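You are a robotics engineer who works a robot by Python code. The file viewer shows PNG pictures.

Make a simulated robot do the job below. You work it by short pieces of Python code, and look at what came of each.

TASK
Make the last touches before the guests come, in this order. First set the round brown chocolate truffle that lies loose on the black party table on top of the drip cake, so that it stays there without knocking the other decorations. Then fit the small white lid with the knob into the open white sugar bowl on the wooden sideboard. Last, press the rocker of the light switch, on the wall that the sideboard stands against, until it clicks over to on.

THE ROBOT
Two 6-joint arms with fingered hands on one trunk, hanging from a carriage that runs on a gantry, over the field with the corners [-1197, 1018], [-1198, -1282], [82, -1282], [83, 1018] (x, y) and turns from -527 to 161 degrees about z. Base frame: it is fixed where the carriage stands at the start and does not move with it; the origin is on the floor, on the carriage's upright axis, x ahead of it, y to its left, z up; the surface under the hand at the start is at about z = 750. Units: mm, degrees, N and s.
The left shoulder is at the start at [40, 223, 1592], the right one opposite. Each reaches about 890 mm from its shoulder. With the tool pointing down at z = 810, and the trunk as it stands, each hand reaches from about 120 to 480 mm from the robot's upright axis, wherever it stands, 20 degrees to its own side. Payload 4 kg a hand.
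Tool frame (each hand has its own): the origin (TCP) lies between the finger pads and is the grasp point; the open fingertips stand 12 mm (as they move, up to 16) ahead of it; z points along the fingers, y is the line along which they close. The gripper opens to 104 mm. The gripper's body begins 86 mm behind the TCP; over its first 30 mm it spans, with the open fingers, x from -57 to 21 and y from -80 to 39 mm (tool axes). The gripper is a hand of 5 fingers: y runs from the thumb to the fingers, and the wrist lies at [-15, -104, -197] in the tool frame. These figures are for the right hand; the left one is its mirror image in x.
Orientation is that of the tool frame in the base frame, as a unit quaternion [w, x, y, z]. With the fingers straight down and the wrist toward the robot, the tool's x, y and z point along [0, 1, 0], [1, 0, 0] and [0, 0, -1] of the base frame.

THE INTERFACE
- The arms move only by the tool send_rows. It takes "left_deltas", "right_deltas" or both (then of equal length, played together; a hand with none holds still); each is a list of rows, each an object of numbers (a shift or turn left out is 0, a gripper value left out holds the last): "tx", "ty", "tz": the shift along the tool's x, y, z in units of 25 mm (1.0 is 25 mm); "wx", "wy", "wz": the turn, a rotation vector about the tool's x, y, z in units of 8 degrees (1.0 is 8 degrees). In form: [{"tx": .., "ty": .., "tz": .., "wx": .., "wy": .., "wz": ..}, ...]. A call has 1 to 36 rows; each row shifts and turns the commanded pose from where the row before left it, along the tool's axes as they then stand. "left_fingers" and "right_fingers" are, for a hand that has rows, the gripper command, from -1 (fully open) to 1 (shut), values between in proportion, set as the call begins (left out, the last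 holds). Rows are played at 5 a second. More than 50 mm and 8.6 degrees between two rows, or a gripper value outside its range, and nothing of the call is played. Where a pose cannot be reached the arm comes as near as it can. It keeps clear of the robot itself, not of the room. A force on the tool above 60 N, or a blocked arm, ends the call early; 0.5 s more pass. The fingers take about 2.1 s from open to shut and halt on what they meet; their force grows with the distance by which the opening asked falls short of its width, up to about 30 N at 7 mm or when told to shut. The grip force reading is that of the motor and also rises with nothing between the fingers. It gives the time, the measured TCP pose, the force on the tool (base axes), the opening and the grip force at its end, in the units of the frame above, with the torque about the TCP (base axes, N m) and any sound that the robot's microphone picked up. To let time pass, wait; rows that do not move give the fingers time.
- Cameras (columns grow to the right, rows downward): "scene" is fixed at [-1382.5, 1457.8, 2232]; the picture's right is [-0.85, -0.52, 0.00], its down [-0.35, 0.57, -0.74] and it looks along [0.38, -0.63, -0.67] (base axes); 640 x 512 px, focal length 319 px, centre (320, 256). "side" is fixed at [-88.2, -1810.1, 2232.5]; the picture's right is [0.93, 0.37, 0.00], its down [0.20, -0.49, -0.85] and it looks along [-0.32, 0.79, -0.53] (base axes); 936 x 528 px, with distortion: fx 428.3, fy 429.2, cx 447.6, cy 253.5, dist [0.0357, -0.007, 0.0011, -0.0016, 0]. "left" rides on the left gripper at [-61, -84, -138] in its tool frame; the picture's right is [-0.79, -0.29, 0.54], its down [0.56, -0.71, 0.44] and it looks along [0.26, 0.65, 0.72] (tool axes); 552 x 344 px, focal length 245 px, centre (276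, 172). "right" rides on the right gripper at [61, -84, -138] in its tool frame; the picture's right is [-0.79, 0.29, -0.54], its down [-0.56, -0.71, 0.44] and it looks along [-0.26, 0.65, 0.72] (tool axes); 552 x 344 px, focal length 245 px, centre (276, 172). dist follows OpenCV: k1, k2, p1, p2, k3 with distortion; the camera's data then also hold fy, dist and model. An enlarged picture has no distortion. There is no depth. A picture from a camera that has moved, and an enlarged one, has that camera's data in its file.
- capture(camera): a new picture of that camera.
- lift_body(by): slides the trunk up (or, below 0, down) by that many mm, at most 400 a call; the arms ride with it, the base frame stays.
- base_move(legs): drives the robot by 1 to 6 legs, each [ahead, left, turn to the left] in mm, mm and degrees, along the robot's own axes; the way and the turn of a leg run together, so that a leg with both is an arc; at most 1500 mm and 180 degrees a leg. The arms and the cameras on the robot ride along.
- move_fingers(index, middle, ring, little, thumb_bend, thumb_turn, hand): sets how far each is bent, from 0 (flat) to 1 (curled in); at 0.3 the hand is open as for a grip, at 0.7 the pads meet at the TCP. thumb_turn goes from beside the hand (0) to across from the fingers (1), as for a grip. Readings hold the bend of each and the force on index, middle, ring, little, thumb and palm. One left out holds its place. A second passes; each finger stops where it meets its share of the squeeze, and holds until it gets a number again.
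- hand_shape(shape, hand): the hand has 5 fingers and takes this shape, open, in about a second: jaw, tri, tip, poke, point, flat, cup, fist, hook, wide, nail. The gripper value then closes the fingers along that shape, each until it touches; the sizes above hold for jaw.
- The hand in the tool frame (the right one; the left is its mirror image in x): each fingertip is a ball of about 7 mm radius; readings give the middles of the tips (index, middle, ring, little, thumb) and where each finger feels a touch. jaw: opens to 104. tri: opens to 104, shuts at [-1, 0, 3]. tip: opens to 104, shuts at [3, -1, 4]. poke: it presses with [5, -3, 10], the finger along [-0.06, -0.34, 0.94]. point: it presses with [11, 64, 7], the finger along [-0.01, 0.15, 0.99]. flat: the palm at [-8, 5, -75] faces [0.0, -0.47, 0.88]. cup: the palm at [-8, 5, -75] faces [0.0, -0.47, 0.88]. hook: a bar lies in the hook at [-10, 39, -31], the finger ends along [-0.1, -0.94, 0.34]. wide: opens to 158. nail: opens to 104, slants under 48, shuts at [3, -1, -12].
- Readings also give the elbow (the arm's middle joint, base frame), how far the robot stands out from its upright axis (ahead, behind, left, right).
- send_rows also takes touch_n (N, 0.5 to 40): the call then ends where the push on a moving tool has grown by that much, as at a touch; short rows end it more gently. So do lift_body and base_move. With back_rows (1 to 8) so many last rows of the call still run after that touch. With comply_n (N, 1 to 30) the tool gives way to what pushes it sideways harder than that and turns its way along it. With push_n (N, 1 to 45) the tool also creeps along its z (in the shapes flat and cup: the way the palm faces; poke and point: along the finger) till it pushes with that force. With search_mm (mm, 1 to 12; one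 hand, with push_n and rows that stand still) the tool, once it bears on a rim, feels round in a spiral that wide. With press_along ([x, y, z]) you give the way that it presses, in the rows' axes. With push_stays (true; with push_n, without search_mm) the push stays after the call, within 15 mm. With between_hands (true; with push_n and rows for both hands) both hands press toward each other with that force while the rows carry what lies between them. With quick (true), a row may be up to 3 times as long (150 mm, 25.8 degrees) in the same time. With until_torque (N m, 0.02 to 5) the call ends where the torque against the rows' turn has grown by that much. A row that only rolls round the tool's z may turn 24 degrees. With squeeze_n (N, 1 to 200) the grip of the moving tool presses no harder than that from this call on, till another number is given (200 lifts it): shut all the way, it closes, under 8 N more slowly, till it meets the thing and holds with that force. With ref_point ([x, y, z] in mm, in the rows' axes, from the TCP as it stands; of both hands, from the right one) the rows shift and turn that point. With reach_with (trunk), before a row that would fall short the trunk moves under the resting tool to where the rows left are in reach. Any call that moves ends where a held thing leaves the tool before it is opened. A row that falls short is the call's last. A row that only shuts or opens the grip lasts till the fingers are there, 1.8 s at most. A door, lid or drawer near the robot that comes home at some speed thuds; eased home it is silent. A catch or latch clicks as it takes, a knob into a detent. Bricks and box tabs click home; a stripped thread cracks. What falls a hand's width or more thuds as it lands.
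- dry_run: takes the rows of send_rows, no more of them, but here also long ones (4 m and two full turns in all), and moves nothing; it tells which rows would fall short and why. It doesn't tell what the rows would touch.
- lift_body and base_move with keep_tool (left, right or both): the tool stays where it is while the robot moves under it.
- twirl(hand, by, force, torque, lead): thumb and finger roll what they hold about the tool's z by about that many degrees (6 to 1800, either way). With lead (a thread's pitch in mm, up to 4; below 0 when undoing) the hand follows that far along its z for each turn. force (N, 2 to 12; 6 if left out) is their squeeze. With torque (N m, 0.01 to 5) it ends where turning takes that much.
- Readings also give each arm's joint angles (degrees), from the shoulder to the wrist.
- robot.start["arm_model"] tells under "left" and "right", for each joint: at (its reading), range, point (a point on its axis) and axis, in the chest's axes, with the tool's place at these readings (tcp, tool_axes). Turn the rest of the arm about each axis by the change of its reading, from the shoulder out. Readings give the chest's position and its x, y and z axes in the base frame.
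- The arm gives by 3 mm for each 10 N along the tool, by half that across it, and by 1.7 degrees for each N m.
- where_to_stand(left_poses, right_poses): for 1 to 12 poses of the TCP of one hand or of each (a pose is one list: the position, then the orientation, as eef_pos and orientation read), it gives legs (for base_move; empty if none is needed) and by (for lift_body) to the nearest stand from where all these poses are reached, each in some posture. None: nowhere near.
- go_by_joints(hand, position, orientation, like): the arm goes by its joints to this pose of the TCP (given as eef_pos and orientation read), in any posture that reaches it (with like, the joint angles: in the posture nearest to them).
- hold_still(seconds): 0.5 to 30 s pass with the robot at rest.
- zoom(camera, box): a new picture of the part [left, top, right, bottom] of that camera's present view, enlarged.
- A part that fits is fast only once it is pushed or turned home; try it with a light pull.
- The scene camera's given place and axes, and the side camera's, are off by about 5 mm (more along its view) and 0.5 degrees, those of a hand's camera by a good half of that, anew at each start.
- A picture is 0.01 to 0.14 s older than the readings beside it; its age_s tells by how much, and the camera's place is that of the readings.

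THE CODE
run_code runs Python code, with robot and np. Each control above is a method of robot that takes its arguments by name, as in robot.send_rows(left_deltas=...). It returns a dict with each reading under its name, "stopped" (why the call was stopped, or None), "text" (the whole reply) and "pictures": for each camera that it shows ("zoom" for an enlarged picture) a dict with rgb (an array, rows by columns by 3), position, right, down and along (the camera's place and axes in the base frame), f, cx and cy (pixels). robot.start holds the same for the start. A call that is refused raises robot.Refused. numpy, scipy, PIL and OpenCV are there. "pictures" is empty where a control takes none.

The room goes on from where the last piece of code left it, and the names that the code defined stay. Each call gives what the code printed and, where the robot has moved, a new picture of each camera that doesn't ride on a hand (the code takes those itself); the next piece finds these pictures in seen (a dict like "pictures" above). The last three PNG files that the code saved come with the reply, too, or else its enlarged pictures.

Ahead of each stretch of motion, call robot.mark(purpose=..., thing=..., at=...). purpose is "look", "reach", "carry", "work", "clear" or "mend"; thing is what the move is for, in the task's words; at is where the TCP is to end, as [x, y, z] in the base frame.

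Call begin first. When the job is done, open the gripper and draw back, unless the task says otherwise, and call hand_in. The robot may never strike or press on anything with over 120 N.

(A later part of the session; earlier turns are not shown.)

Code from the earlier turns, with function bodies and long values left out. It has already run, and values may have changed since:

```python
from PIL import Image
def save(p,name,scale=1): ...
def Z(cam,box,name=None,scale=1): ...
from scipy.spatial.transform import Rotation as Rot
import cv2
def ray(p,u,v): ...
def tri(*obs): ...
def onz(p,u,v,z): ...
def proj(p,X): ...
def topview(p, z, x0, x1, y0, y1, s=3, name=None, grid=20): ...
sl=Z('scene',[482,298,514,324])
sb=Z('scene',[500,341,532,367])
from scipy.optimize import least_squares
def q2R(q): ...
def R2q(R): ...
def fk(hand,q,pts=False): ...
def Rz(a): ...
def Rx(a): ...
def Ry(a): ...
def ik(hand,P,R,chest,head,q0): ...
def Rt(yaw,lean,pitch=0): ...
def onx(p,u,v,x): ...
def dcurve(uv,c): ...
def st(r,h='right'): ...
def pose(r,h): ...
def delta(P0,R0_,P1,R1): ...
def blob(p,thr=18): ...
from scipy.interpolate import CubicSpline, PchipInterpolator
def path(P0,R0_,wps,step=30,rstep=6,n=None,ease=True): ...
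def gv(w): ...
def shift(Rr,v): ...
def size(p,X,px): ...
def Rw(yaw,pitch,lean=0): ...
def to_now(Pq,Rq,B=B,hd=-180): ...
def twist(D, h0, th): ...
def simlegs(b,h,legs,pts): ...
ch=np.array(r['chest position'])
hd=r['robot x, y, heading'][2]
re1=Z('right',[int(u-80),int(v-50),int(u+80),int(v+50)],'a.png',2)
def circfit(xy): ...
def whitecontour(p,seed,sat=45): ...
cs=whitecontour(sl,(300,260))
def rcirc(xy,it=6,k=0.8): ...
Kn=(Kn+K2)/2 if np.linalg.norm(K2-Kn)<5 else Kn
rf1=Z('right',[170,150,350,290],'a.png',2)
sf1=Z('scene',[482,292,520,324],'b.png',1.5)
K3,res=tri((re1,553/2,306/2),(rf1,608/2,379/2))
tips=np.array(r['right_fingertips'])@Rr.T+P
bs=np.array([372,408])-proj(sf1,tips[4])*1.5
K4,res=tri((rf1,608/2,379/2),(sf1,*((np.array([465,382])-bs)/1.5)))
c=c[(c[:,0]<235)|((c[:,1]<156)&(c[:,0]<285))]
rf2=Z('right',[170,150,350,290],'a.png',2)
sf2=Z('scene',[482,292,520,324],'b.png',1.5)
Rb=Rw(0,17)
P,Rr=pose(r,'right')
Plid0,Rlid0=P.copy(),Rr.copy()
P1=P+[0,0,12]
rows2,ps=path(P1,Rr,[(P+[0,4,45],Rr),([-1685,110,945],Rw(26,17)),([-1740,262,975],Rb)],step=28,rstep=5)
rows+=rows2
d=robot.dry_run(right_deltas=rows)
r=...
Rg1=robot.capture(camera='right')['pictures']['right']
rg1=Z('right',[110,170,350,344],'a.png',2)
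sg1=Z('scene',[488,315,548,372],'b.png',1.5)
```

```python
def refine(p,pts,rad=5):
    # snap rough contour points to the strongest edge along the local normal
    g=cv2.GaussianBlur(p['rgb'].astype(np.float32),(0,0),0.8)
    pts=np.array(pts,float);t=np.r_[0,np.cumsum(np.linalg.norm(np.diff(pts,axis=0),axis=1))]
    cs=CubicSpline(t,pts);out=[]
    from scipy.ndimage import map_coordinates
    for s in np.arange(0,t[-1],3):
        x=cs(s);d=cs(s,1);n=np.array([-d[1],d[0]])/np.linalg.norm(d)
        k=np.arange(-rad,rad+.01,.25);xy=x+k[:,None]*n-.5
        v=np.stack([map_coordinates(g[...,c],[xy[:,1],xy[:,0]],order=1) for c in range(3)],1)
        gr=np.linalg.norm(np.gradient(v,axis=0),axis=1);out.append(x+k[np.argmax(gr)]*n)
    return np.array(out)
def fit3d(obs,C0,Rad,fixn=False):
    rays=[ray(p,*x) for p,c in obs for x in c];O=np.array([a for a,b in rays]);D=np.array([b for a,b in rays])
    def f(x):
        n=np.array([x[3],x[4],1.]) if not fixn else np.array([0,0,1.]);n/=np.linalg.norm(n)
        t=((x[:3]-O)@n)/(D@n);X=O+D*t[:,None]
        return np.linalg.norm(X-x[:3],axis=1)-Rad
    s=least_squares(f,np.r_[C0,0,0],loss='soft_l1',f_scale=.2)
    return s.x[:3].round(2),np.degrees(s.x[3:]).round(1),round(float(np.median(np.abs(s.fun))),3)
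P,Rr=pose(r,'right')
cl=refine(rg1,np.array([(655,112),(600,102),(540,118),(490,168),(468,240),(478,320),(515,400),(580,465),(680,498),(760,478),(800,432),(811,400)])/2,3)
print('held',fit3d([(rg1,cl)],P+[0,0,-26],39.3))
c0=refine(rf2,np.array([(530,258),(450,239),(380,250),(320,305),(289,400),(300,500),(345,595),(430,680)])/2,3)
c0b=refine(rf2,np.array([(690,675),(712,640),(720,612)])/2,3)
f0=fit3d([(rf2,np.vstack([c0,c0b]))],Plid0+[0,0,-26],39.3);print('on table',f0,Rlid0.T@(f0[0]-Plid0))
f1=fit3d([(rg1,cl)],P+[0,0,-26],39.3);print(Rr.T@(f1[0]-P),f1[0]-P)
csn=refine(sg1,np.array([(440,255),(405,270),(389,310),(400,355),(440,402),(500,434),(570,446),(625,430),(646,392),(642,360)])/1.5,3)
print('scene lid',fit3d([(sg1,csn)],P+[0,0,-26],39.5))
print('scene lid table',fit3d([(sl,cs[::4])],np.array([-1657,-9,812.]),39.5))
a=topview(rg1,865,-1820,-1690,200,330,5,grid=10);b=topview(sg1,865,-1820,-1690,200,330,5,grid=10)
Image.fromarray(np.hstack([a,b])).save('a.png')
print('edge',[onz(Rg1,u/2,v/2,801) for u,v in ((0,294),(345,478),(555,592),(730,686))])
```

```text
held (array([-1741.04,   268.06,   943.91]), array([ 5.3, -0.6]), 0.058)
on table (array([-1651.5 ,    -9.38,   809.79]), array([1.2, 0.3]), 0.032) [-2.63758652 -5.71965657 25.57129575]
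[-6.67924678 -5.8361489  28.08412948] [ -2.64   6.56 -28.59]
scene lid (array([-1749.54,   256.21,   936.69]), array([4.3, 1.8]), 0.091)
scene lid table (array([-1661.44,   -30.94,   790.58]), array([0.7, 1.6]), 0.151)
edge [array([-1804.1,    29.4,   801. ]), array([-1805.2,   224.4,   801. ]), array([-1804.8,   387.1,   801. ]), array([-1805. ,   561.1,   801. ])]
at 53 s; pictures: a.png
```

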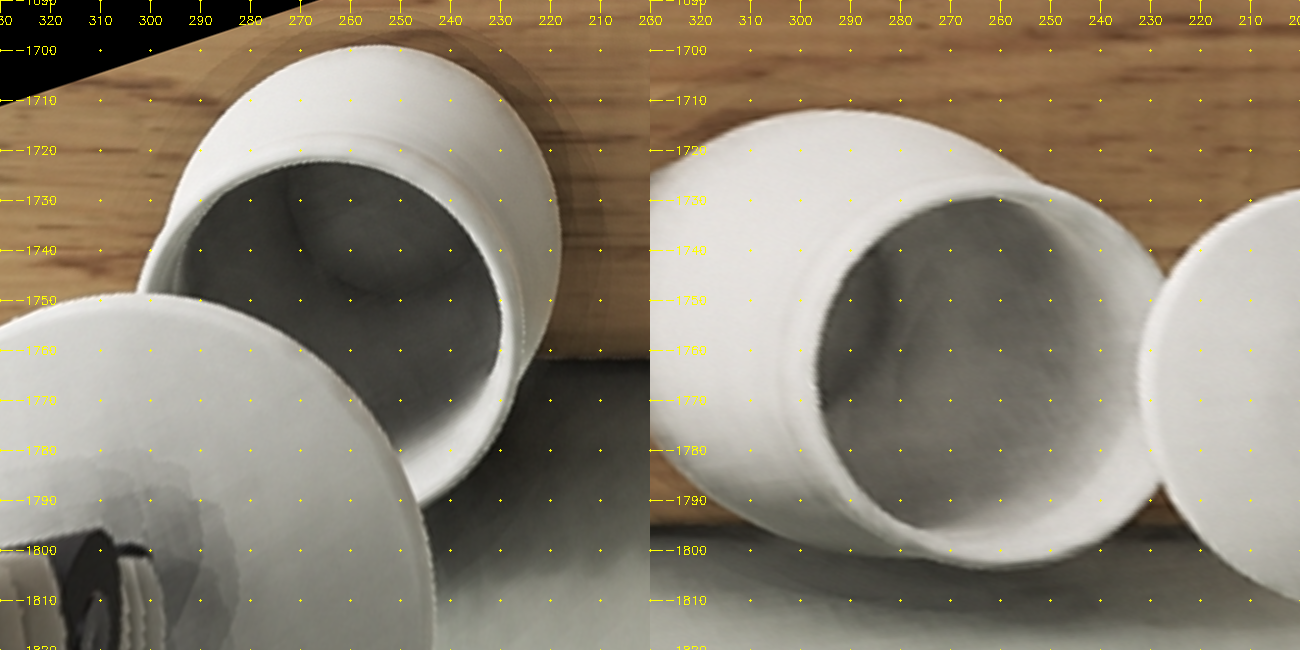

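```python
def shifted(p,d):
    q=dict(p);q['position']=np.array(p['position'],float)+d;return q
def fit3dR(obs,C0,fixn=False):
    rays=[ray(p,*x) for p,c in obs for x in c];O=np.array([a for a,b in rays]);D=np.array([b for a,b in rays])
    def f(x):
        n=np.array([x[3],x[4],1.]) if not fixn else np.array([0,0,1.]);n/=np.linalg.norm(n)
        t=((x[:3]-O)@n)/(D@n);X=O+D*t[:,None]
        return np.linalg.norm(X-x[:3],axis=1)-x[5]
    s=least_squares(f,np.r_[C0,0,0,39.3],loss='soft_l1',f_scale=.2)
    return s.x[:3].round(2),np.degrees(s.x[3:5]).round(1),round(s.x[5],2),round(float(np.median(np.abs(s.fun))),3)
cs2=refine(sf2,np.array([(290,330),(260,362),(252,400),(275,465),(330,527),(410,570),(500,585),(575,568),(615,525),(620,480),(600,440)])/1.5,3)
A=rcirc(np.array([onz(sf2,*x,810)[:2] for x in cs2]));Bh=rcirc(np.array([onz(rf2,*x,810)[:2] for x in np.vstack([c0,c0b])]));print(A,Bh)
off=np.r_[Bh[0]-A[0],0];print('scene offset',off)
print('table',fit3dR([(rf2,np.vstack([c0,c0b])),(shifted(sf2,off),cs2)],Plid0+[0,0,-26]))
fl=fit3dR([(rg1,cl),(shifted(sg1,off),csn)],P+[0,0,-26]);print('held',fl,fl[0]-P,Rr.T@(fl[0]-P))
# bowl: inner near edge and outer far edge in both cameras
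hi=refine(rg1,np.array([(343,345),(341,390),(358,445),(395,495),(440,521),(490,530),(530,520)])/2,3)
ho=np.vstack([refine(rg1,np.array([(365,266),(390,248),(425,238),(462,237)])/2,3),refine(rg1,np.array([(598,484),(585,504),(570,517)])/2,3)])
si=refine(sg1,np.array([(369,450),(375,480),(400,520),(440,555),(490,575),(530,579)])/1.5,3)
so=np.vstack([refine(sg1,np.array([(366,417),(385,400),(425,393)])/1.5,3),refine(sg1,np.array([(562,452),(588,490),(598,530),(590,560)])/1.5,3)])
sg1s=shifted(sg1,off)
def fitbowl(obs):
    def f(x):
        out=[]
        for p,c,k in obs:
            rays=[ray(p,*u) for u in c];O=np.array([a for a,b in rays]);D=np.array([b for a,b in rays])
            # rim as a torus: distance from ray to the core circle = tube radius
            th=np.linspace(0,2*np.pi,1440);Cc=x[:3]+x[3]*np.c_[np.cos(th),np.sin(th),0*th]
            for o,d in zip(O,D):
                X=o+d*(x[2]-o[2])/d[2];v=(X-x[:3]);rr=np.linalg.norm(v);e=v/rr
                t=np.cross([0,0,1],e);n=np.cross(t,d);n/=np.linalg.norm(n)
                out.append((rr-x[3])*abs(n@e)-k*x[4])
        return np.array(out)
    s=least_squares(f,[-1755.5,264,865,37,2],loss='soft_l1',f_scale=.2);return s.x.round(2),np.median(np.abs(s.fun)).round(3)
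print('bowl',fitbowl([(rg1,hi,-1),(rg1,ho,1),(sg1s,si,-1),(sg1s,so,1)]))
print('bowl hand only',fitbowl([(rg1,hi,-1),(rg1,ho,1)]))
```

```text
(array([-1658.96,    -9.59]), np.float64(39.19), 0.2) (array([-1650.92,    -9.05]), np.float64(39.36), 0.1)
scene offset [8.04 0.54 0.  ]
table (array([-1651.23,    -9.29,   810.11]), array([1.1, 0.5]), np.float64(39.25), 0.077)
held (array([-1738.59,   266.71,   946.33]), array([4.2, 0.6]), np.float64(38.85), 0.153) [ -0.19   5.21 -26.17] [-5.31465213 -7.47085594 25.05972634]
bowl (array([-1755.85,   264.55,   866.58,    36.91,     2.09]), np.float64(0.109))
bowl hand only (array([-1616.8,   203.4,  1078.1,     0. ,     0. ]), np.float64(0.0))
at 53 s; pictures: none, as the robot has not moved
```

```python
def ony(p,u,v,y):
    o,d=ray(p,u,v);return (o+d*(y-o[1])/d[1]).round(1)
Lc_t=Rr.T@(fl[0]-P)
kn=[]
for n,(u,v),y in (('midPIP',(729,297),273),('idxPIP',(731,268),253),('MCP',(712,165),253),('midDIP',(665,340),273)):
    X=ony(sg1s,u/1.5,v/1.5,y);kn.append(Rr.T@(X-P));print(n,X,X-fl[0],kn[-1].round(1))
Bc=np.array([-1755.8,264.5,866.6])
for pitch in (17,15,14,13):
    Rq=Rw(0,pitch);Pq=Bc+[0,0,4]-Rq@Lc_t
    print(pitch,Pq.round(1),[round((Pq+Rq@k)[0],1) for k in kn],ik('right',Pq,Rq,ch,hd,r['right_joint angles']))
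print(Rot.from_matrix(Rb.T@Rr).as_rotvec(degrees=True))
```

```text
midPIP [-1776.8   273.   1015.5] [-38.21   6.29  69.17] [-11.4  49.3 -30. ]
idxPIP [-1778.8   253.   1008.2] [-40.21 -13.71  61.87] [  8.6  49.1 -22.3]
MCP [-1756.2   253.   1049.7] [-17.61 -13.71 103.37] [  8.8  39.6 -68.6]
midDIP [-1770.1   273.    985. ] [-31.51   6.29  38.67] [-11.5  34.   -2.7]
17 [-1755.6   259.2   896.7] [np.float64(-1794.0), np.float64(-1796.0), np.float64(-1773.4), np.float64(-1787.3)] (array([  5.4,  37.8,   0. ,  65.1,  44.1, -21.9,  -6.1]), 0.0)
15 [-1756.5   259.2   896.7] [np.float64(-1796.4), np.float64(-1798.2), np.float64(-1777.0), np.float64(-1788.6)] (array([  6.6,  37.8,   0. ,  64.6,  43.7, -24.6,  -6.1]), 0.0)
14 [-1757.    259.2   896.7] [np.float64(-1797.6), np.float64(-1799.2), np.float64(-1778.8), np.float64(-1789.3)] (array([  7.2,  37.8,   0. ,  64.3,  43.5, -26. ,  -6.1]), 0.0)
13 [-1757.4   259.2   896.7] [np.float64(-1798.7), np.float64(-1800.2), np.float64(-1780.6), np.float64(-1789.9)] (array([  7.9,  37.8,   0. ,  63.9,  43.3, -27.4,  -6.2]), 0.0)
[ 0.00656596  0.25233604 -0.04419831]
at 53 s; pictures: none, as the robot has not moved
```

```python
Rq=Rw(0,15);Pq=Bc+[0,0,3.6]-Rq@Lc_t
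P,Rr=pose(r,'right')
rows,ps=path(P,Rr,[(Pq+[4,0.5,35],Rq),(Pq+[0,0,15],Rq)],step=16)
r=robot.send_rows(right_deltas=rows);st(r)
rg2=Z('right',[140,175,330,325],'a.png',2)
sg2=Z('scene',[496,328,544,368],'b.png',1.5)
dg2=Z('side',[312,210,356,242],'c.png',1)
```

```text
stopped None
clock 54.4
right_eef_pos [-1757.0, 259.2, 910.7]
right_orientation [-0.09, -0.7, 0.702, 0.093]
right_ft_force [0.3, 0.5, -0.4]
right_ft_torque [0.0, 0.0, 0.02]
right_width 12.8
right_gripper_force 10.3
right_shape tri
right_bend [0.7, 0.66, 1.0, 1.0, 0.63, 1.0]
right_finger forces [1.8, 7.1, 0.1, 0.1, 8.4, 0.0]
right_fingertips [[5.6, 7.5, 3.2], [-10.1, 12.3, 3.8], [-27.2, -3.8, -65.2], [-42.9, -6.0, -70.8], [-0.2, -15.1, 3.3]]
right_joint angles [5.2, 39.1, 0.0, 67.6, 41.2, -26.0, -1.8]
robot x, y, heading [-1120.5, -222.0, -166.9]
chest position [-1118.2, -220.4, 1427.0]
+ right_touch [[2.6, 5.4, 1.6], [-8.6, 7.5, 3.5], None, None, [-1.5, -11.0, 3.6]]
+ right joints allow a turn about the tool's z of [120.0, 0.0]
at 54 s; pictures: scene, side, a.png, b.png, c.png
```

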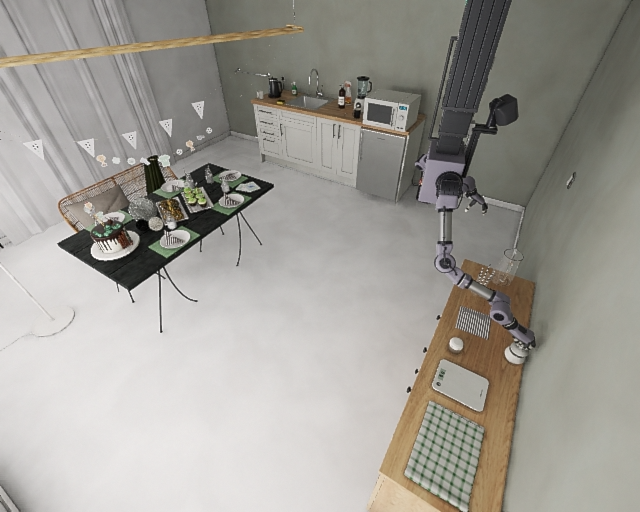

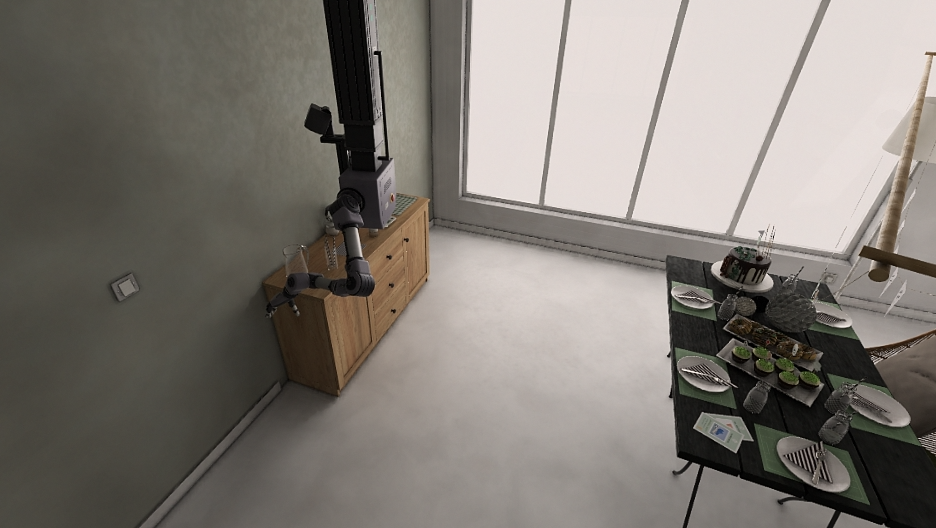

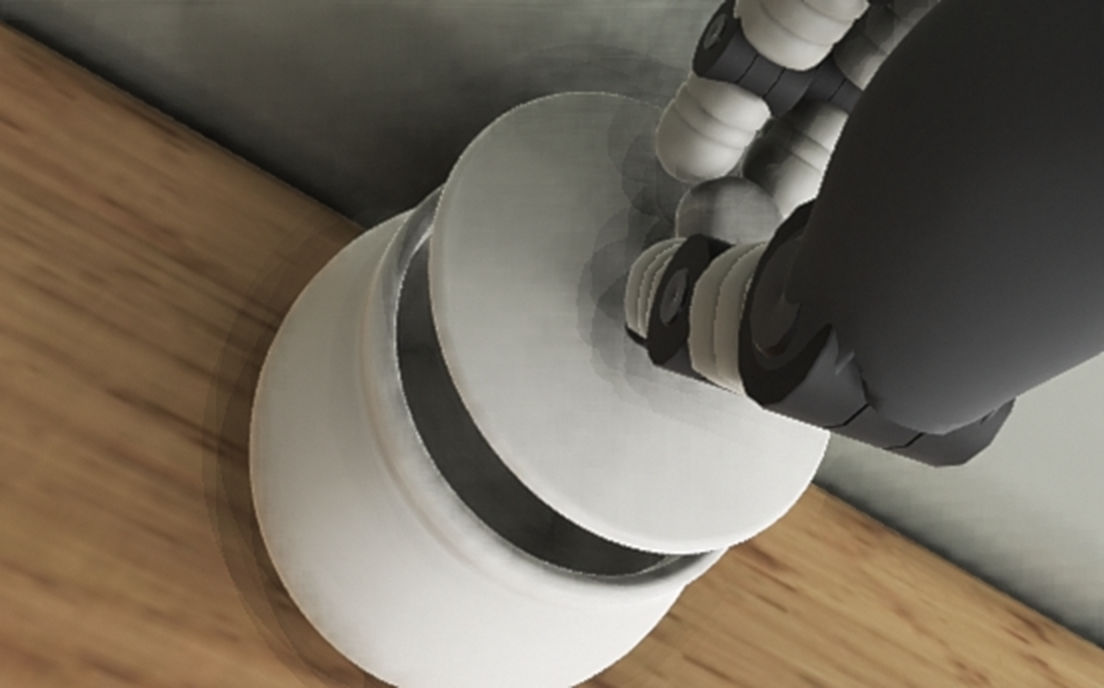

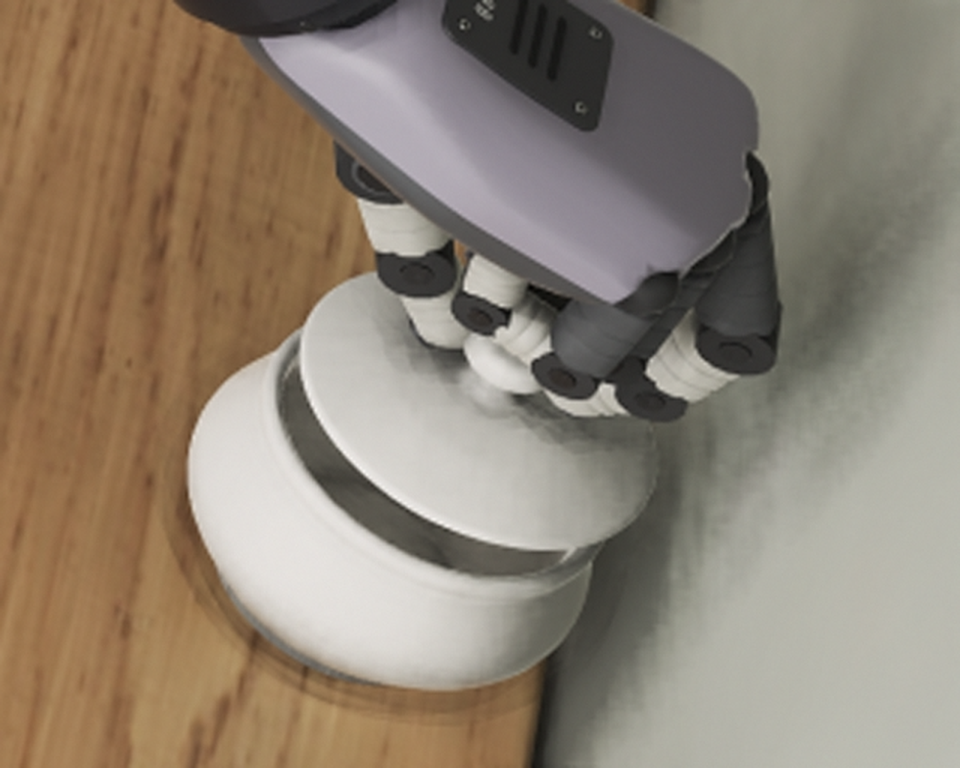

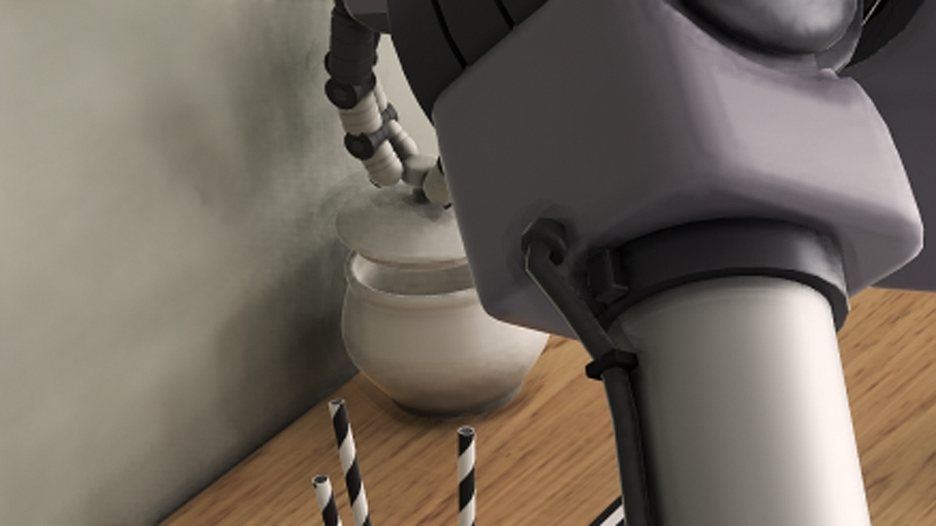

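```python
P,Rr=pose(r,'right')
cl2=refine(rg2,np.array([(650,103),(590,92),(530,101),(470,145),(436,215),(433,300),(465,390),(520,470),(600,533),(690,554),(770,524),(815,470),(827,437)])/2,3)
cs3=refine(sg2,np.array([(370,272),(325,295),(301,345),(312,405),(360,470),(440,524),(540,551),(610,537),(650,495),(656,455)])/1.5,3)
sg2s=shifted(sg2,off)
fl2=fit3dR([(rg2,cl2),(sg2s,cs3)],P+[0,5,-26]);print('lid',fl2,Rr.T@(fl2[0]-P))
hi2=refine(rg2,np.array([(402,290),(397,345),(412,420),(455,495),(520,553),(590,576),(630,573)])/2,3)
si2=refine(sg2,np.array([(279,400),(290,440),(330,498),(400,550),(470,574),(520,576)])/1.5,3)
print('bowl',fitbowl([(rg2,hi2,-1),(sg2s,si2,-1),(sg1s,so,1),(sg1s,si,-1)]))
print(rcirc(np.array([onz(rg2,*x,867.5)[:2] for x in hi2])),rcirc(np.array([onz(sg2s,*x,867.5)[:2] for x in si2])),rcirc(np.array([onz(rg1,*x,867.5)[:2] for x in hi])))
```

```text
lid (array([-1757.85,   263.25,   885.56]), array([2.5, 0.2]), np.float64(39.08), 0.113) [-3.95051523 -5.62244956 24.53418208]
bowl (array([-1756.18,   263.93,   866.63,    37.25,     1.78]), np.float64(0.123))
(array([-1755.69,   263.14]), np.float64(34.86), 0.06) (array([-1756.88,   262.03]), np.float64(37.63), 0.16) (array([-1755.91,   264.61]), np.float64(35.04), 0.06)
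at 54 s; pictures: none, as the robot has not moved
```

```python
rows=[shift(Rr,[1.9,0.5,-3]),shift(Rr,[0,0,-3])]+[shift(Rr,[0,0,-1.5])]*10
r=robot.send_rows(right_deltas=rows,touch_n=2.5);st(r)
rg3=Z('right',[140,175,330,325],'a.png',2)
sg3=Z('scene',[496,328,544,368],'b.png',1.5)
dg3=Z('side',[318,216,346,236],'c.png',1)
```

```text
stopped stopped in row 12 (right hand): the force on the tool changed by as much as was asked; the commanded pose now lies on the row's line, as far along as the tool got
clock 57.5
right_eef_pos [-1754.7, 261.6, 893.4]
right_orientation [-0.09, -0.7, 0.702, 0.093]
right_ft_force [-0.3, 0.0, 0.6]
right_ft_torque [-0.01, -0.02, 0.01]
right_width 13.1
right_gripper_force 9.9
right_shape tri
right_bend [0.7, 0.66, 1.0, 1.0, 0.63, 1.0]
right_finger forces [2.3, 7.8, 0.0, 0.1, 9.0, 0.1]
right_fingertips [[6.1, 9.1, 2.7], [-9.2, 12.8, 3.3], [-27.2, -3.8, -65.2], [-42.9, -6.0, -70.8], [0.2, -15.0, 2.5]]
right_joint angles [6.5, 37.8, 0.0, 63.9, 43.9, -24.1, -6.4]
robot x, y, heading [-1120.5, -222.0, -166.9]
chest position [-1118.3, -220.5, 1428.1]
+ right_touch [[3.3, 5.4, 2.3], [-8.4, 7.6, 3.6], None, None, [-0.7, -9.8, 4.4]]
+ right joints allow a turn about the tool's z of [0.0, 0.0]
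+ stopped in row 12 (right hand) the force on the tool changed by as much as was asked; the commanded pose now lies on the row's line, as far along as the tool got
at 58 s; pictures: scene, side, a.png, b.png, c.png
```

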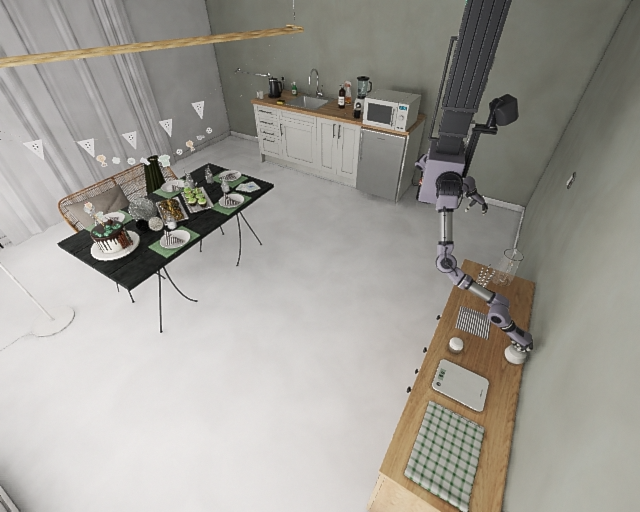

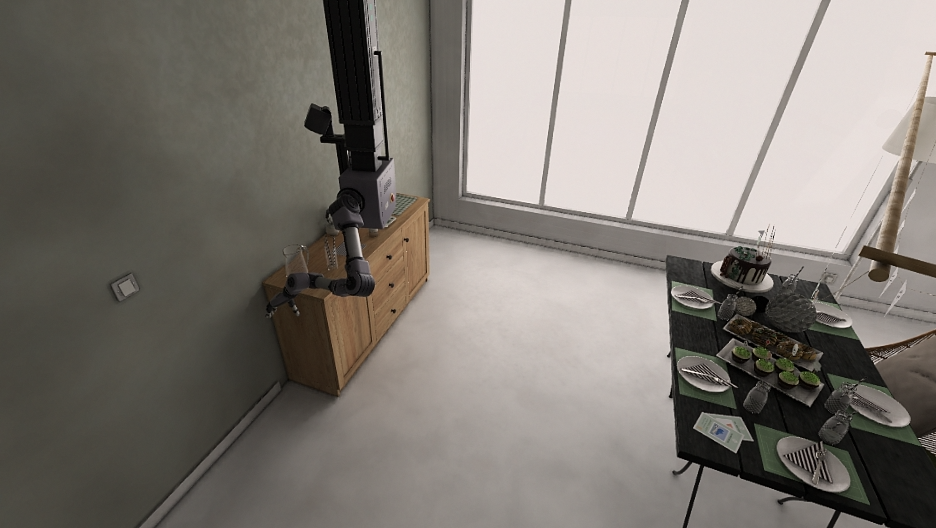

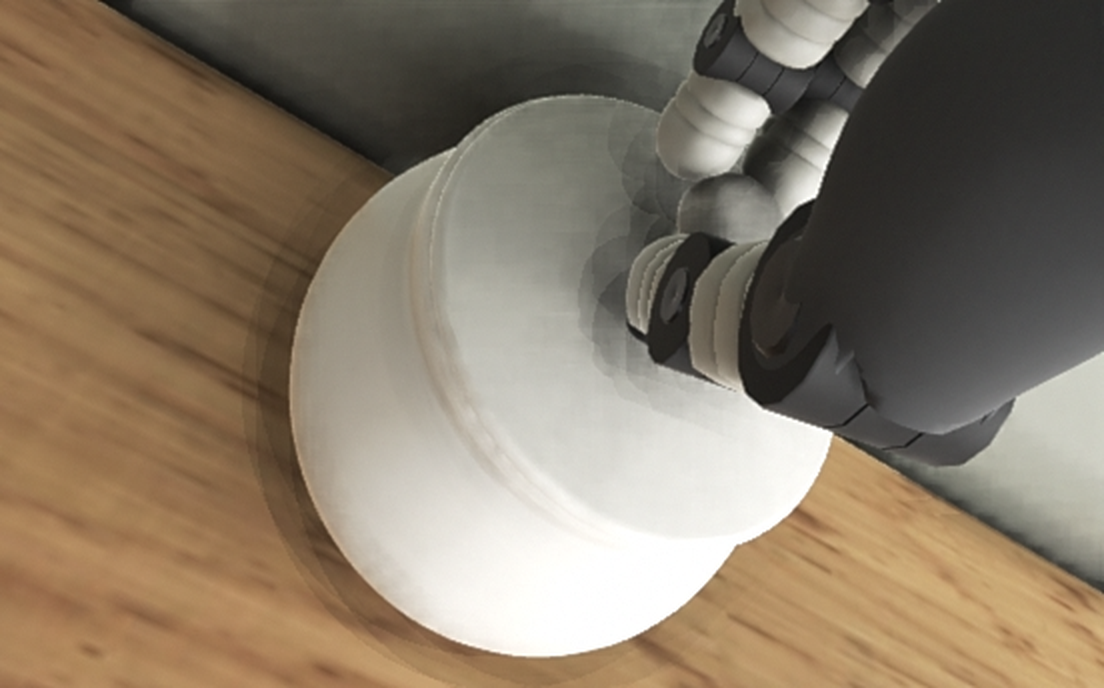

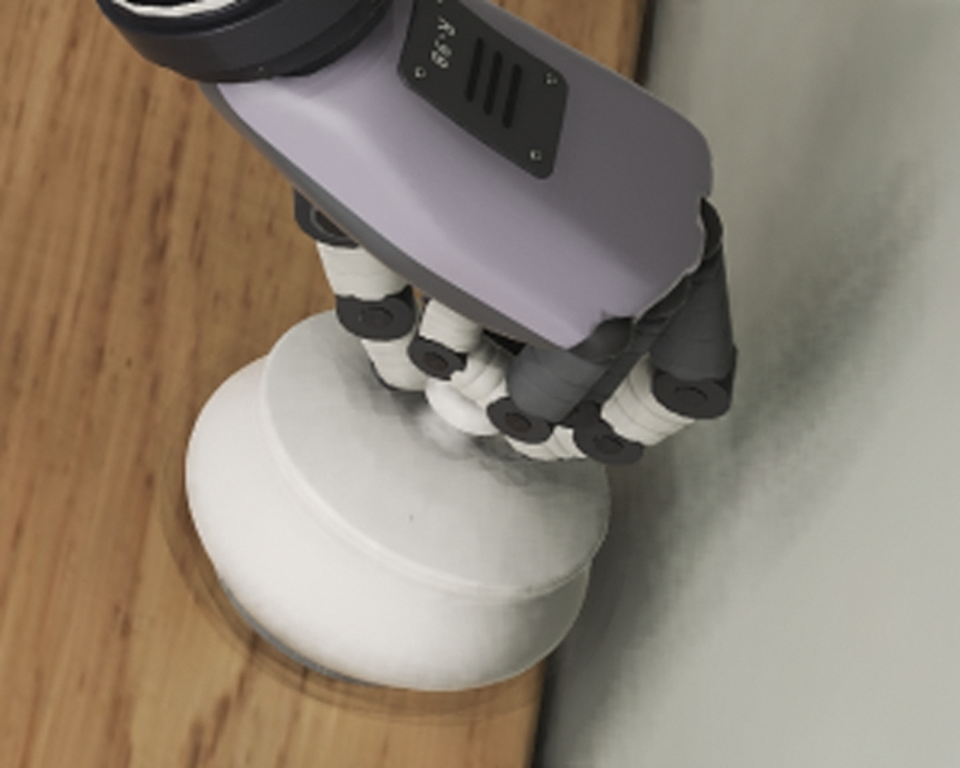

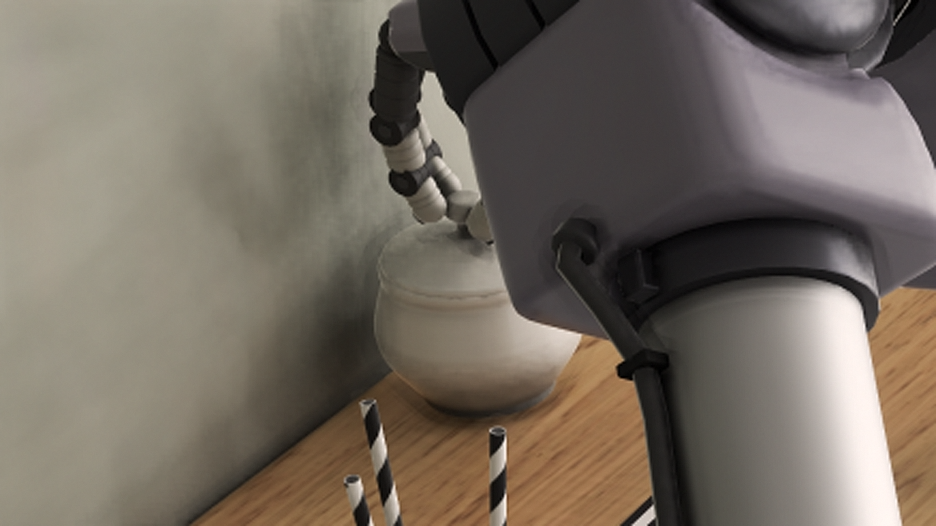

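```python
robot.mark(purpose='clear',thing='small white lid with the knob',at=[-1620,200,1090])
r=robot.send_rows(right_deltas=[{}]*2,right_fingers=gv(26));st(r)
rg4=Z('right',[140,175,330,325],'a.png',2)
sg4=Z('scene',[496,328,544,368],'b.png',1.5)
P,Rr=pose(r,'right');ch=np.array(r['chest position'])
for T,RR in [([-1640,200,1090],Rw(10,5)),([-1620,150,1095],Rw(15,0)),([-1620,100,1095],Rw(15,10))]:
    rows,ps=path(P,Rr,[(P+[3,0,25],Rr),(P+[45,-15,95],Rw(3,12)),(T,RR)],step=30)
    q=np.array(r['right_joint angles'])
    for p_,R_ in ps: q,e=ik('right',p_,R_,ch,hd,q)
    print(T,q,e,robot.dry_run(right_deltas=rows)['text'].split('\n')[0])
SW=np.array([-1788,-983,1183.]);tipL=np.array([-5,-3,10.])
for by,h_ in [(-600,-166.9),(-680,-166.9),(-740,-180)]:
  for pit in (80,90):
    Rs=Rw(0,pit);Ps=SW-Rs@tipL
    print(by,h_,pit,ik('left',Ps,Rs,np.array([-1120,by,1427.]),h_,r['left_joint angles']),ik('left',Ps+[110,0,0],Rs,np.array([-1120,by,1427.]),h_,r['left_joint angles']))
```

```text
stopped None
clock 59.1
right_eef_pos [-1754.3, 261.8, 893.0]
right_orientation [-0.09, -0.7, 0.702, 0.093]
right_ft_force [-0.6, 1.2, -0.4]
right_ft_torque [0.0, -0.01, -0.01]
right_width 28.3
right_gripper_force 0.1
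right_shape tri
right_bend [0.6, 0.6, 0.95, 0.96, 0.59, 1.0]
right_finger forces [0.0, 0.1, 0.1, 0.1, 0.0, 0.1]
right_fingertips [[6.5, 19.9, 2.5], [-10.2, 20.3, 3.6], [-26.1, -7.1, -55.3], [-41.8, -8.4, -62.0], [1.0, -20.9, 3.4]]
right_joint angles [6.5, 37.7, 0.0, 63.8, 43.9, -24.0, -6.5]
robot x, y, heading [-1120.5, -222.0, -166.9]
chest position [-1118.1, -220.4, 1428.1]
+ left_mean force [-0.09, -0.04, -0.01]
+ right_mean force [-0.19, -0.23, 0.27]
+ right joints allow a turn about the tool's z of [0.0, 0.0]
[-1640, 200, 1090] [-30.9  81.6   0.  111.4  35.7 -33.4  50.9] 48.5 right hand would fall short: row 8, 9, 10, 11 (row 8: the arm can't take that pose from this posture; short by 18.0 mm and 1.0 degrees; the last pose is in reach with the trunk moved by 100.0 mm; with reach_with the robot looks for a place from which the rows are in reach)
[-1620, 150, 1095] [-26.9  80.1   0.  120.9  41.5 -45.1  44.5] 38.1 right hand would fall short: row 8, 9, 10, 11, 12 (row 8: the arm can't take that pose from this posture; short by 21.0 mm and 2.0 degrees; the last pose is in reach with the trunk moved by 100.0 mm; with reach_with the robot looks for a place from which the rows are in reach)
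[-1620, 100, 1095] [-34.5  75.1   0.  126.5  13.8 -39.7  62.6] 23.2 right hand would fall short: row 8, 9, 10, 11, 12 (row 8: the arm can't take that pose from this posture; short by 15.0 mm and 1.0 degrees; the last pose is in reach with the trunk moved by 50.0 mm; with reach_with the robot looks for a place from which the rows are in reach)
-600 -166.9 80 (array([  24.9,   14.6,    0. ,   74. ,  153. ,  -23.9, -134.2]), 0.0) (array([  7. ,   5.7,   0. ,  88.3, -23. ,  25.2,  32.5]), 0.0)
-600 -166.9 90 (array([ 29.9,   0.5,   0. ,  51.3, -14.1,  47.6,  18.1]), 0.0) (array([  9.2,   4.1,   0. ,  80.7, -13.5,  39.1,  22.1]), 0.0)
-680 -166.9 80 (array([  20.9,    5.2,    0. ,   82.4,  143.8,  -18.8, -134. ]), 0.0) (array([   3. ,   12.3,    0. ,  105.3,  150. ,  -12.8, -133.4]), 0.0)
-680 -166.9 90 (array([ 25.4,  -8. ,   0. ,  58.5, -17.6,  43.7,  12.9]), 0.0) (array([  5.9,  -6.9,   0. ,  84.8, -23.1,  38.1,  20.5]), 0.0)
-740 -180 80 (array([11.3, -3.4,  0. , 88.6, -3.1, 17.1, -0.3]), 0.0) (array([ -6.7,  -4.6,   0. , 108.1,  -9.5,  15.7,   5.3]), 0.0)
-740 -180 90 (array([13.6, -3. ,  0. , 78.7, -2.1, 34.7, -1. ]), 0.0) (array([ -4.8,  -4. ,   0. , 100.1,  -5.1,  31.8,   1.3]), 0.0)
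at 59 s; pictures: scene, side, a.png, b.png
```

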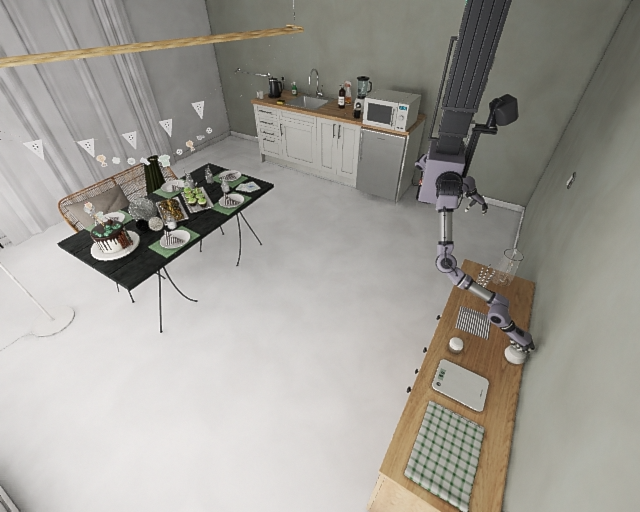

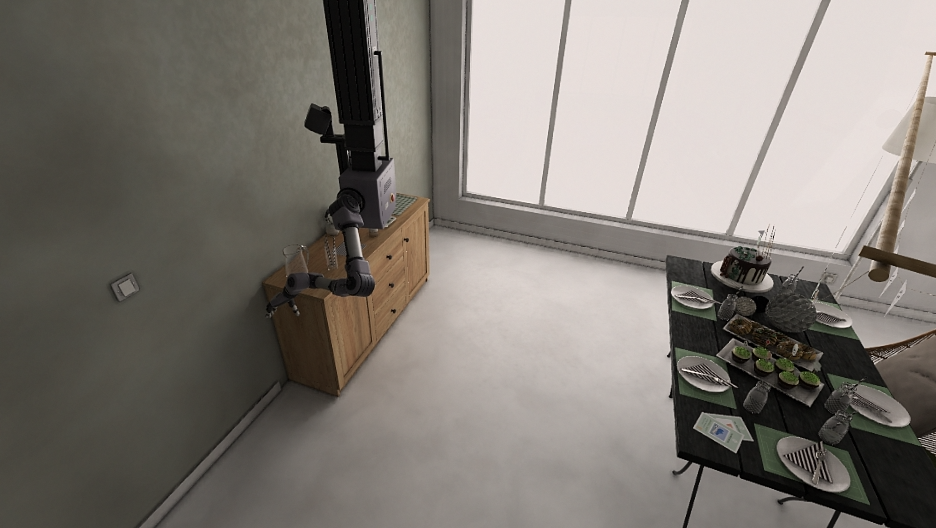

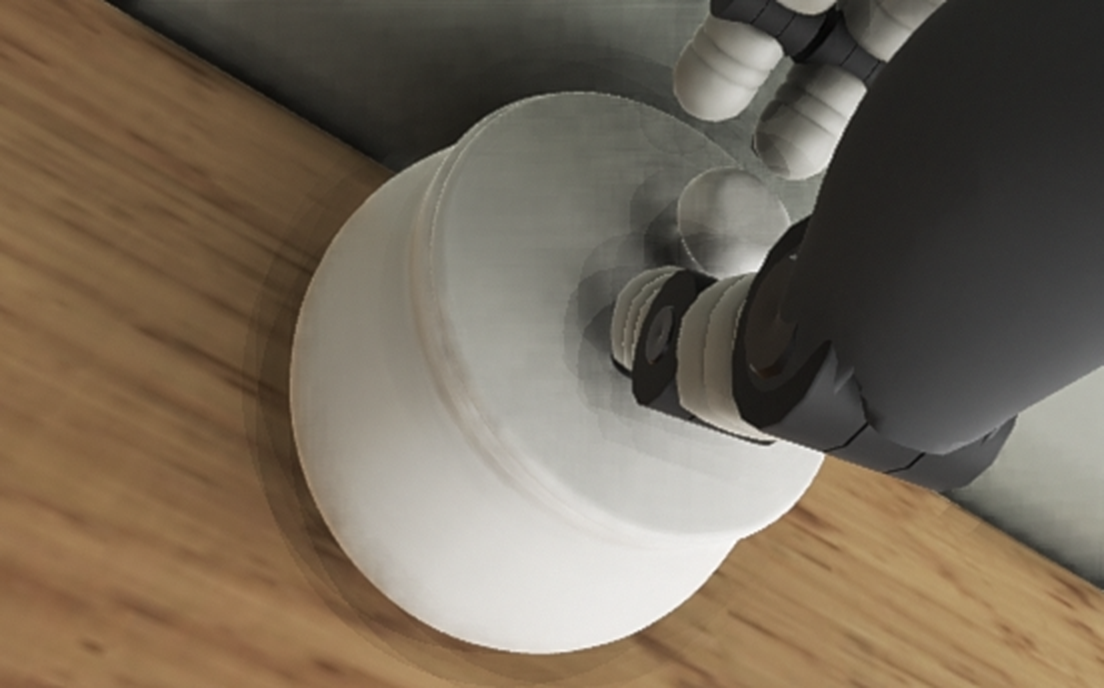

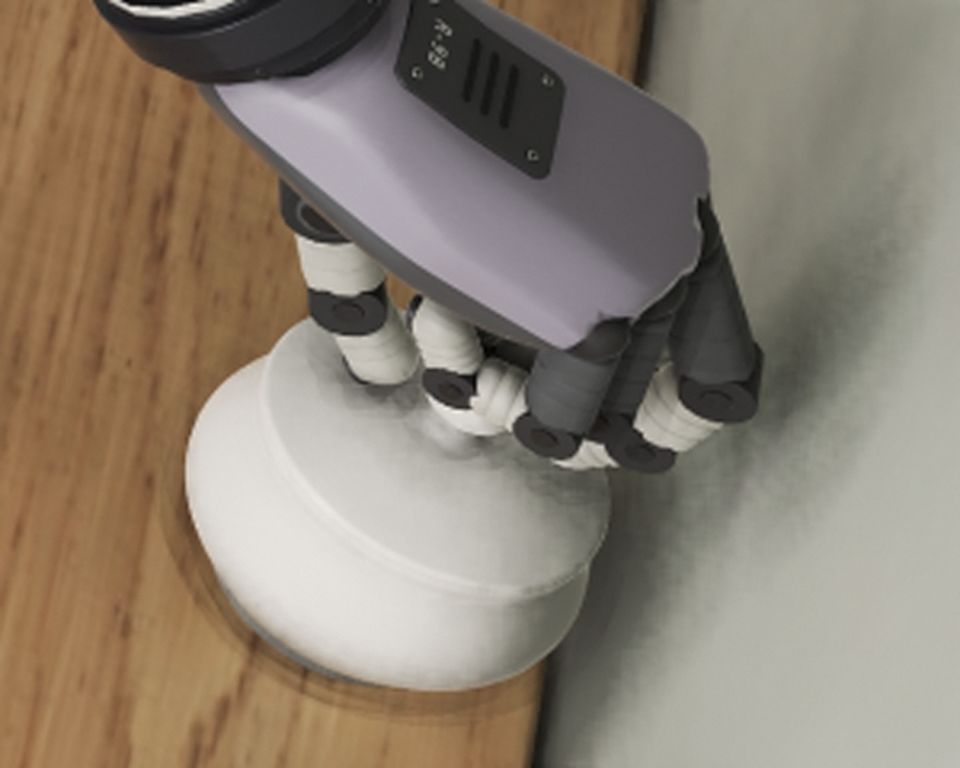

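```python
for T,RR in [([-1660,20,1090],Rw(30,10)),([-1680,60,1090],Rw(25,5)),([-1700,120,1090],Rw(20,5)),([-1690,80,1085],Rw(15,0)),([-1660,-20,1090],Rw(25,10))]:
    mid=np.array(T)*.35+P*.65+[25,10,35]
    rows,ps=path(P,Rr,[(P+[3,0,25],Rr),(mid,Rw(8,12)),(T,RR)],step=30)
    q=np.array(r['right_joint angles']);qs=[]
    for p_,R_ in ps: q,e=ik('right',p_,R_,ch,hd,q);qs.append(q)
    print(T,q,e,np.abs(np.diff(qs,axis=0)).max(0).round(),robot.dry_run(right_deltas=rows)['text'].split('\n')[0])
for cz in (1427,1527):
  for bx,by,h_ in [(-1120,-600,-166.9),(-1120,-700,-180),(-1170,-700,-180)]:
    Rs=Rw(0,90);Ps=SW-Rs@tipL
    s0=[10,5,0,80,0,35,0]
    print(cz,bx,by,h_,ik('left',Ps,Rs,np.array([bx,by,cz]),h_,s0),ik('left',Ps+[100,0,0],Rs,np.array([bx,by,cz]),h_,s0))
```

```text
[-1660, 20, 1090] [ -6.4  43.8   0.  125.6  39.9 -62.5   8.8] 0.0 [5. 4. 0. 8. 3. 6. 7.] every row is in reach
[-1680, 60, 1090] [ -2.4  47.4   0.  120.   42.6 -66.3  11.3] 0.0 [5. 4. 0. 8. 2. 7. 6.] every row is in reach
[-1700, 120, 1090] [ -5.6  58.3   0.  113.5  48.  -56.   15.7] 0.0 [5. 4. 0. 8. 2. 6. 6.] every row is in reach
[-1690, 80, 1085] [  3.   42.4   0.  116.3  36.2 -76.4  16.1] 0.0 [5. 4. 0. 8. 2. 9. 6.] every row is in reach
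[-1660, -20, 1090] [ -0.2  25.2   0.  127.   26.  -76.    5.1] 0.0 [5. 6. 0. 8. 3. 7. 6.] every row is in reach
1427 -1120 -600 -166.9 (array([ 29.9,   0.5,   0. ,  51.3, -14.1,  47.6,  18.1]), 0.0) (array([ 10.9,   3.7,   0. ,  78.6, -13.8,  39.6,  22. ]), 0.0)
1427 -1120 -700 -180 (array([13.8,  2.3,  0. , 78.1,  1.6, 35. ,  0.8]), 0.0) (array([-3.4,  3.1,  0. , 99. ,  3.8, 31.4, -0.9]), 0.0)
1427 -1170 -700 -180 (array([ 5.1,  2.6,  0. , 89.5,  2.6, 32.5,  0. ]), 0.0) (array([-11.8,   3.5,   0. , 107.2,   5.1,  31.7,  -2. ]), 0.0)
1527 -1120 -600 -166.9 (array([ 43.4,   0.1,   0. ,   8.5, -10.6,  74.8,  10.5]), 12.3) (array([ 15.4,   2.8,   0. ,  54.1, -10.9,  59.1,  16.3]), 0.0)
1527 -1120 -700 -180 (array([19. ,  1.8,  0. , 51.6,  0.7, 56.4,  1.3]), 0.0) (array([-0.4,  2.2,  0. , 76.8,  1.8, 50.6,  0.7]), 0.0)
1527 -1170 -700 -180 (array([ 8.7,  2. ,  0. , 66. ,  1.2, 52.3,  1. ]), 0.0) (array([-8.8,  2.5,  0. , 85.3,  2.3, 50.4,  0.3]), 0.0)
at 59 s; pictures: scene, side
```

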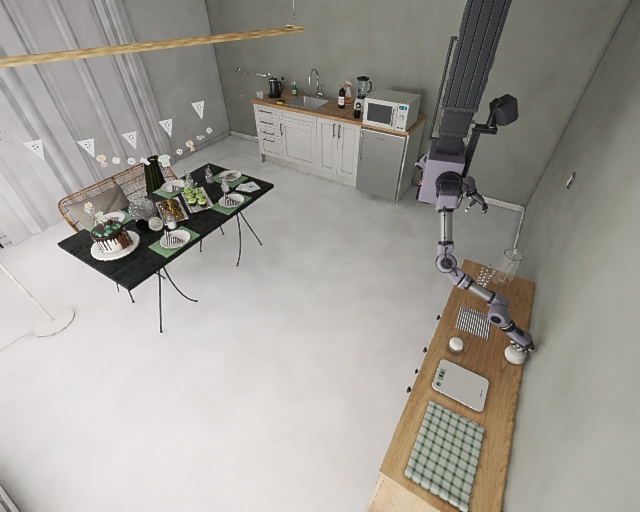

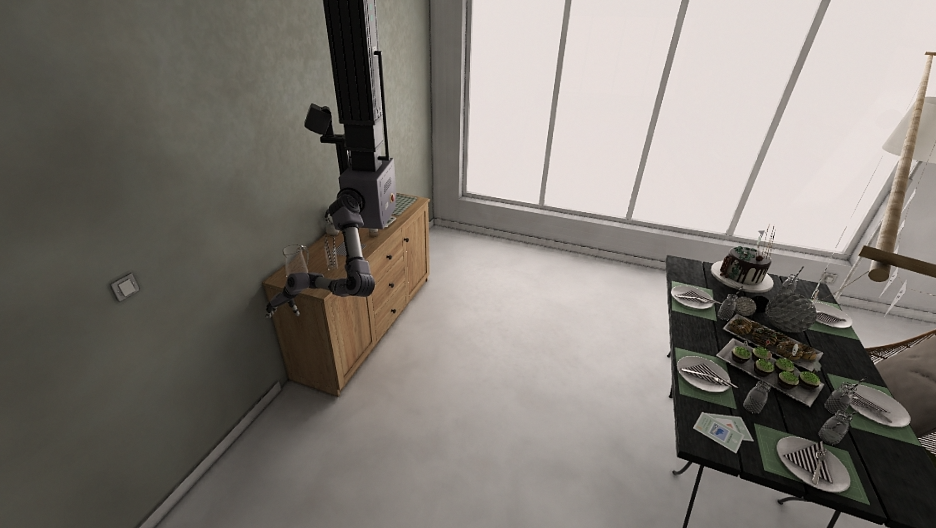

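```python
T,RR=np.array([-1680,60,1090.]),Rw(25,5)
robot.mark(purpose='clear',thing='small white lid with the knob',at=T.tolist())
mid=T*.35+P*.65+[25,10,35]
rows,ps=path(P,Rr,[(P+[4,0,25],Rr),(mid,Rw(8,12)),(T,RR)],step=30)
print([p_.round().tolist() for p_,_ in ps])
r=robot.send_rows(right_deltas=rows);st(r)
sg5=Z('scene',[500,338,534,368]); 
Image.fromarray(np.hstack([sg5['rgb'].astype(np.uint8),sb['rgb'].astype(np.uint8)])).save('a.png')
dg5=Z('side',[318,216,346,236],'c.png',1)
```

```text
[[-1753.0, 262.0, 907.0], [-1746.0, 260.0, 930.0], [-1734.0, 249.0, 950.0], [-1721.0, 232.0, 969.0], [-1708.0, 213.0, 986.0], [-1701.0, 195.0, 1003.0], [-1696.0, 176.0, 1019.0], [-1691.0, 156.0, 1035.0], [-1687.0, 135.0, 1049.0], [-1683.0, 112.0, 1063.0], [-1681.0, 88.0, 1077.0], [-1680.0, 69.0, 1086.0], [-1680.0, 60.0, 1090.0]]
stopped None
clock 62.1
right_eef_pos [-1679.6, 59.6, 1092.7]
right_orientation [0.041, 0.842, -0.537, -0.023]
right_ft_force [0.2, 0.6, -0.1]
right_ft_torque [0.02, -0.02, 0.0]
right_width 28.3
right_gripper_force 0.1
right_shape tri
right_bend [0.6, 0.61, 0.95, 0.96, 0.59, 1.0]
right_finger forces [0.1, 0.1, 0.0, 0.1, 0.0, 0.0]
right_fingertips [[6.5, 19.9, 2.5], [-10.2, 20.3, 3.6], [-26.1, -7.1, -55.3], [-41.8, -8.4, -62.0], [1.0, -20.9, 3.4]]
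right_joint angles [-2.7, 48.4, 0.0, 120.3, 43.2, -65.5, 12.1]
robot x, y, heading [-1120.5, -222.0, -166.9]
chest position [-1118.2, -220.5, 1428.1]
+ right joints allow a turn about the tool's z of [100.0, -90.0]
at 62 s; pictures: scene, side, a.png, c.png
```

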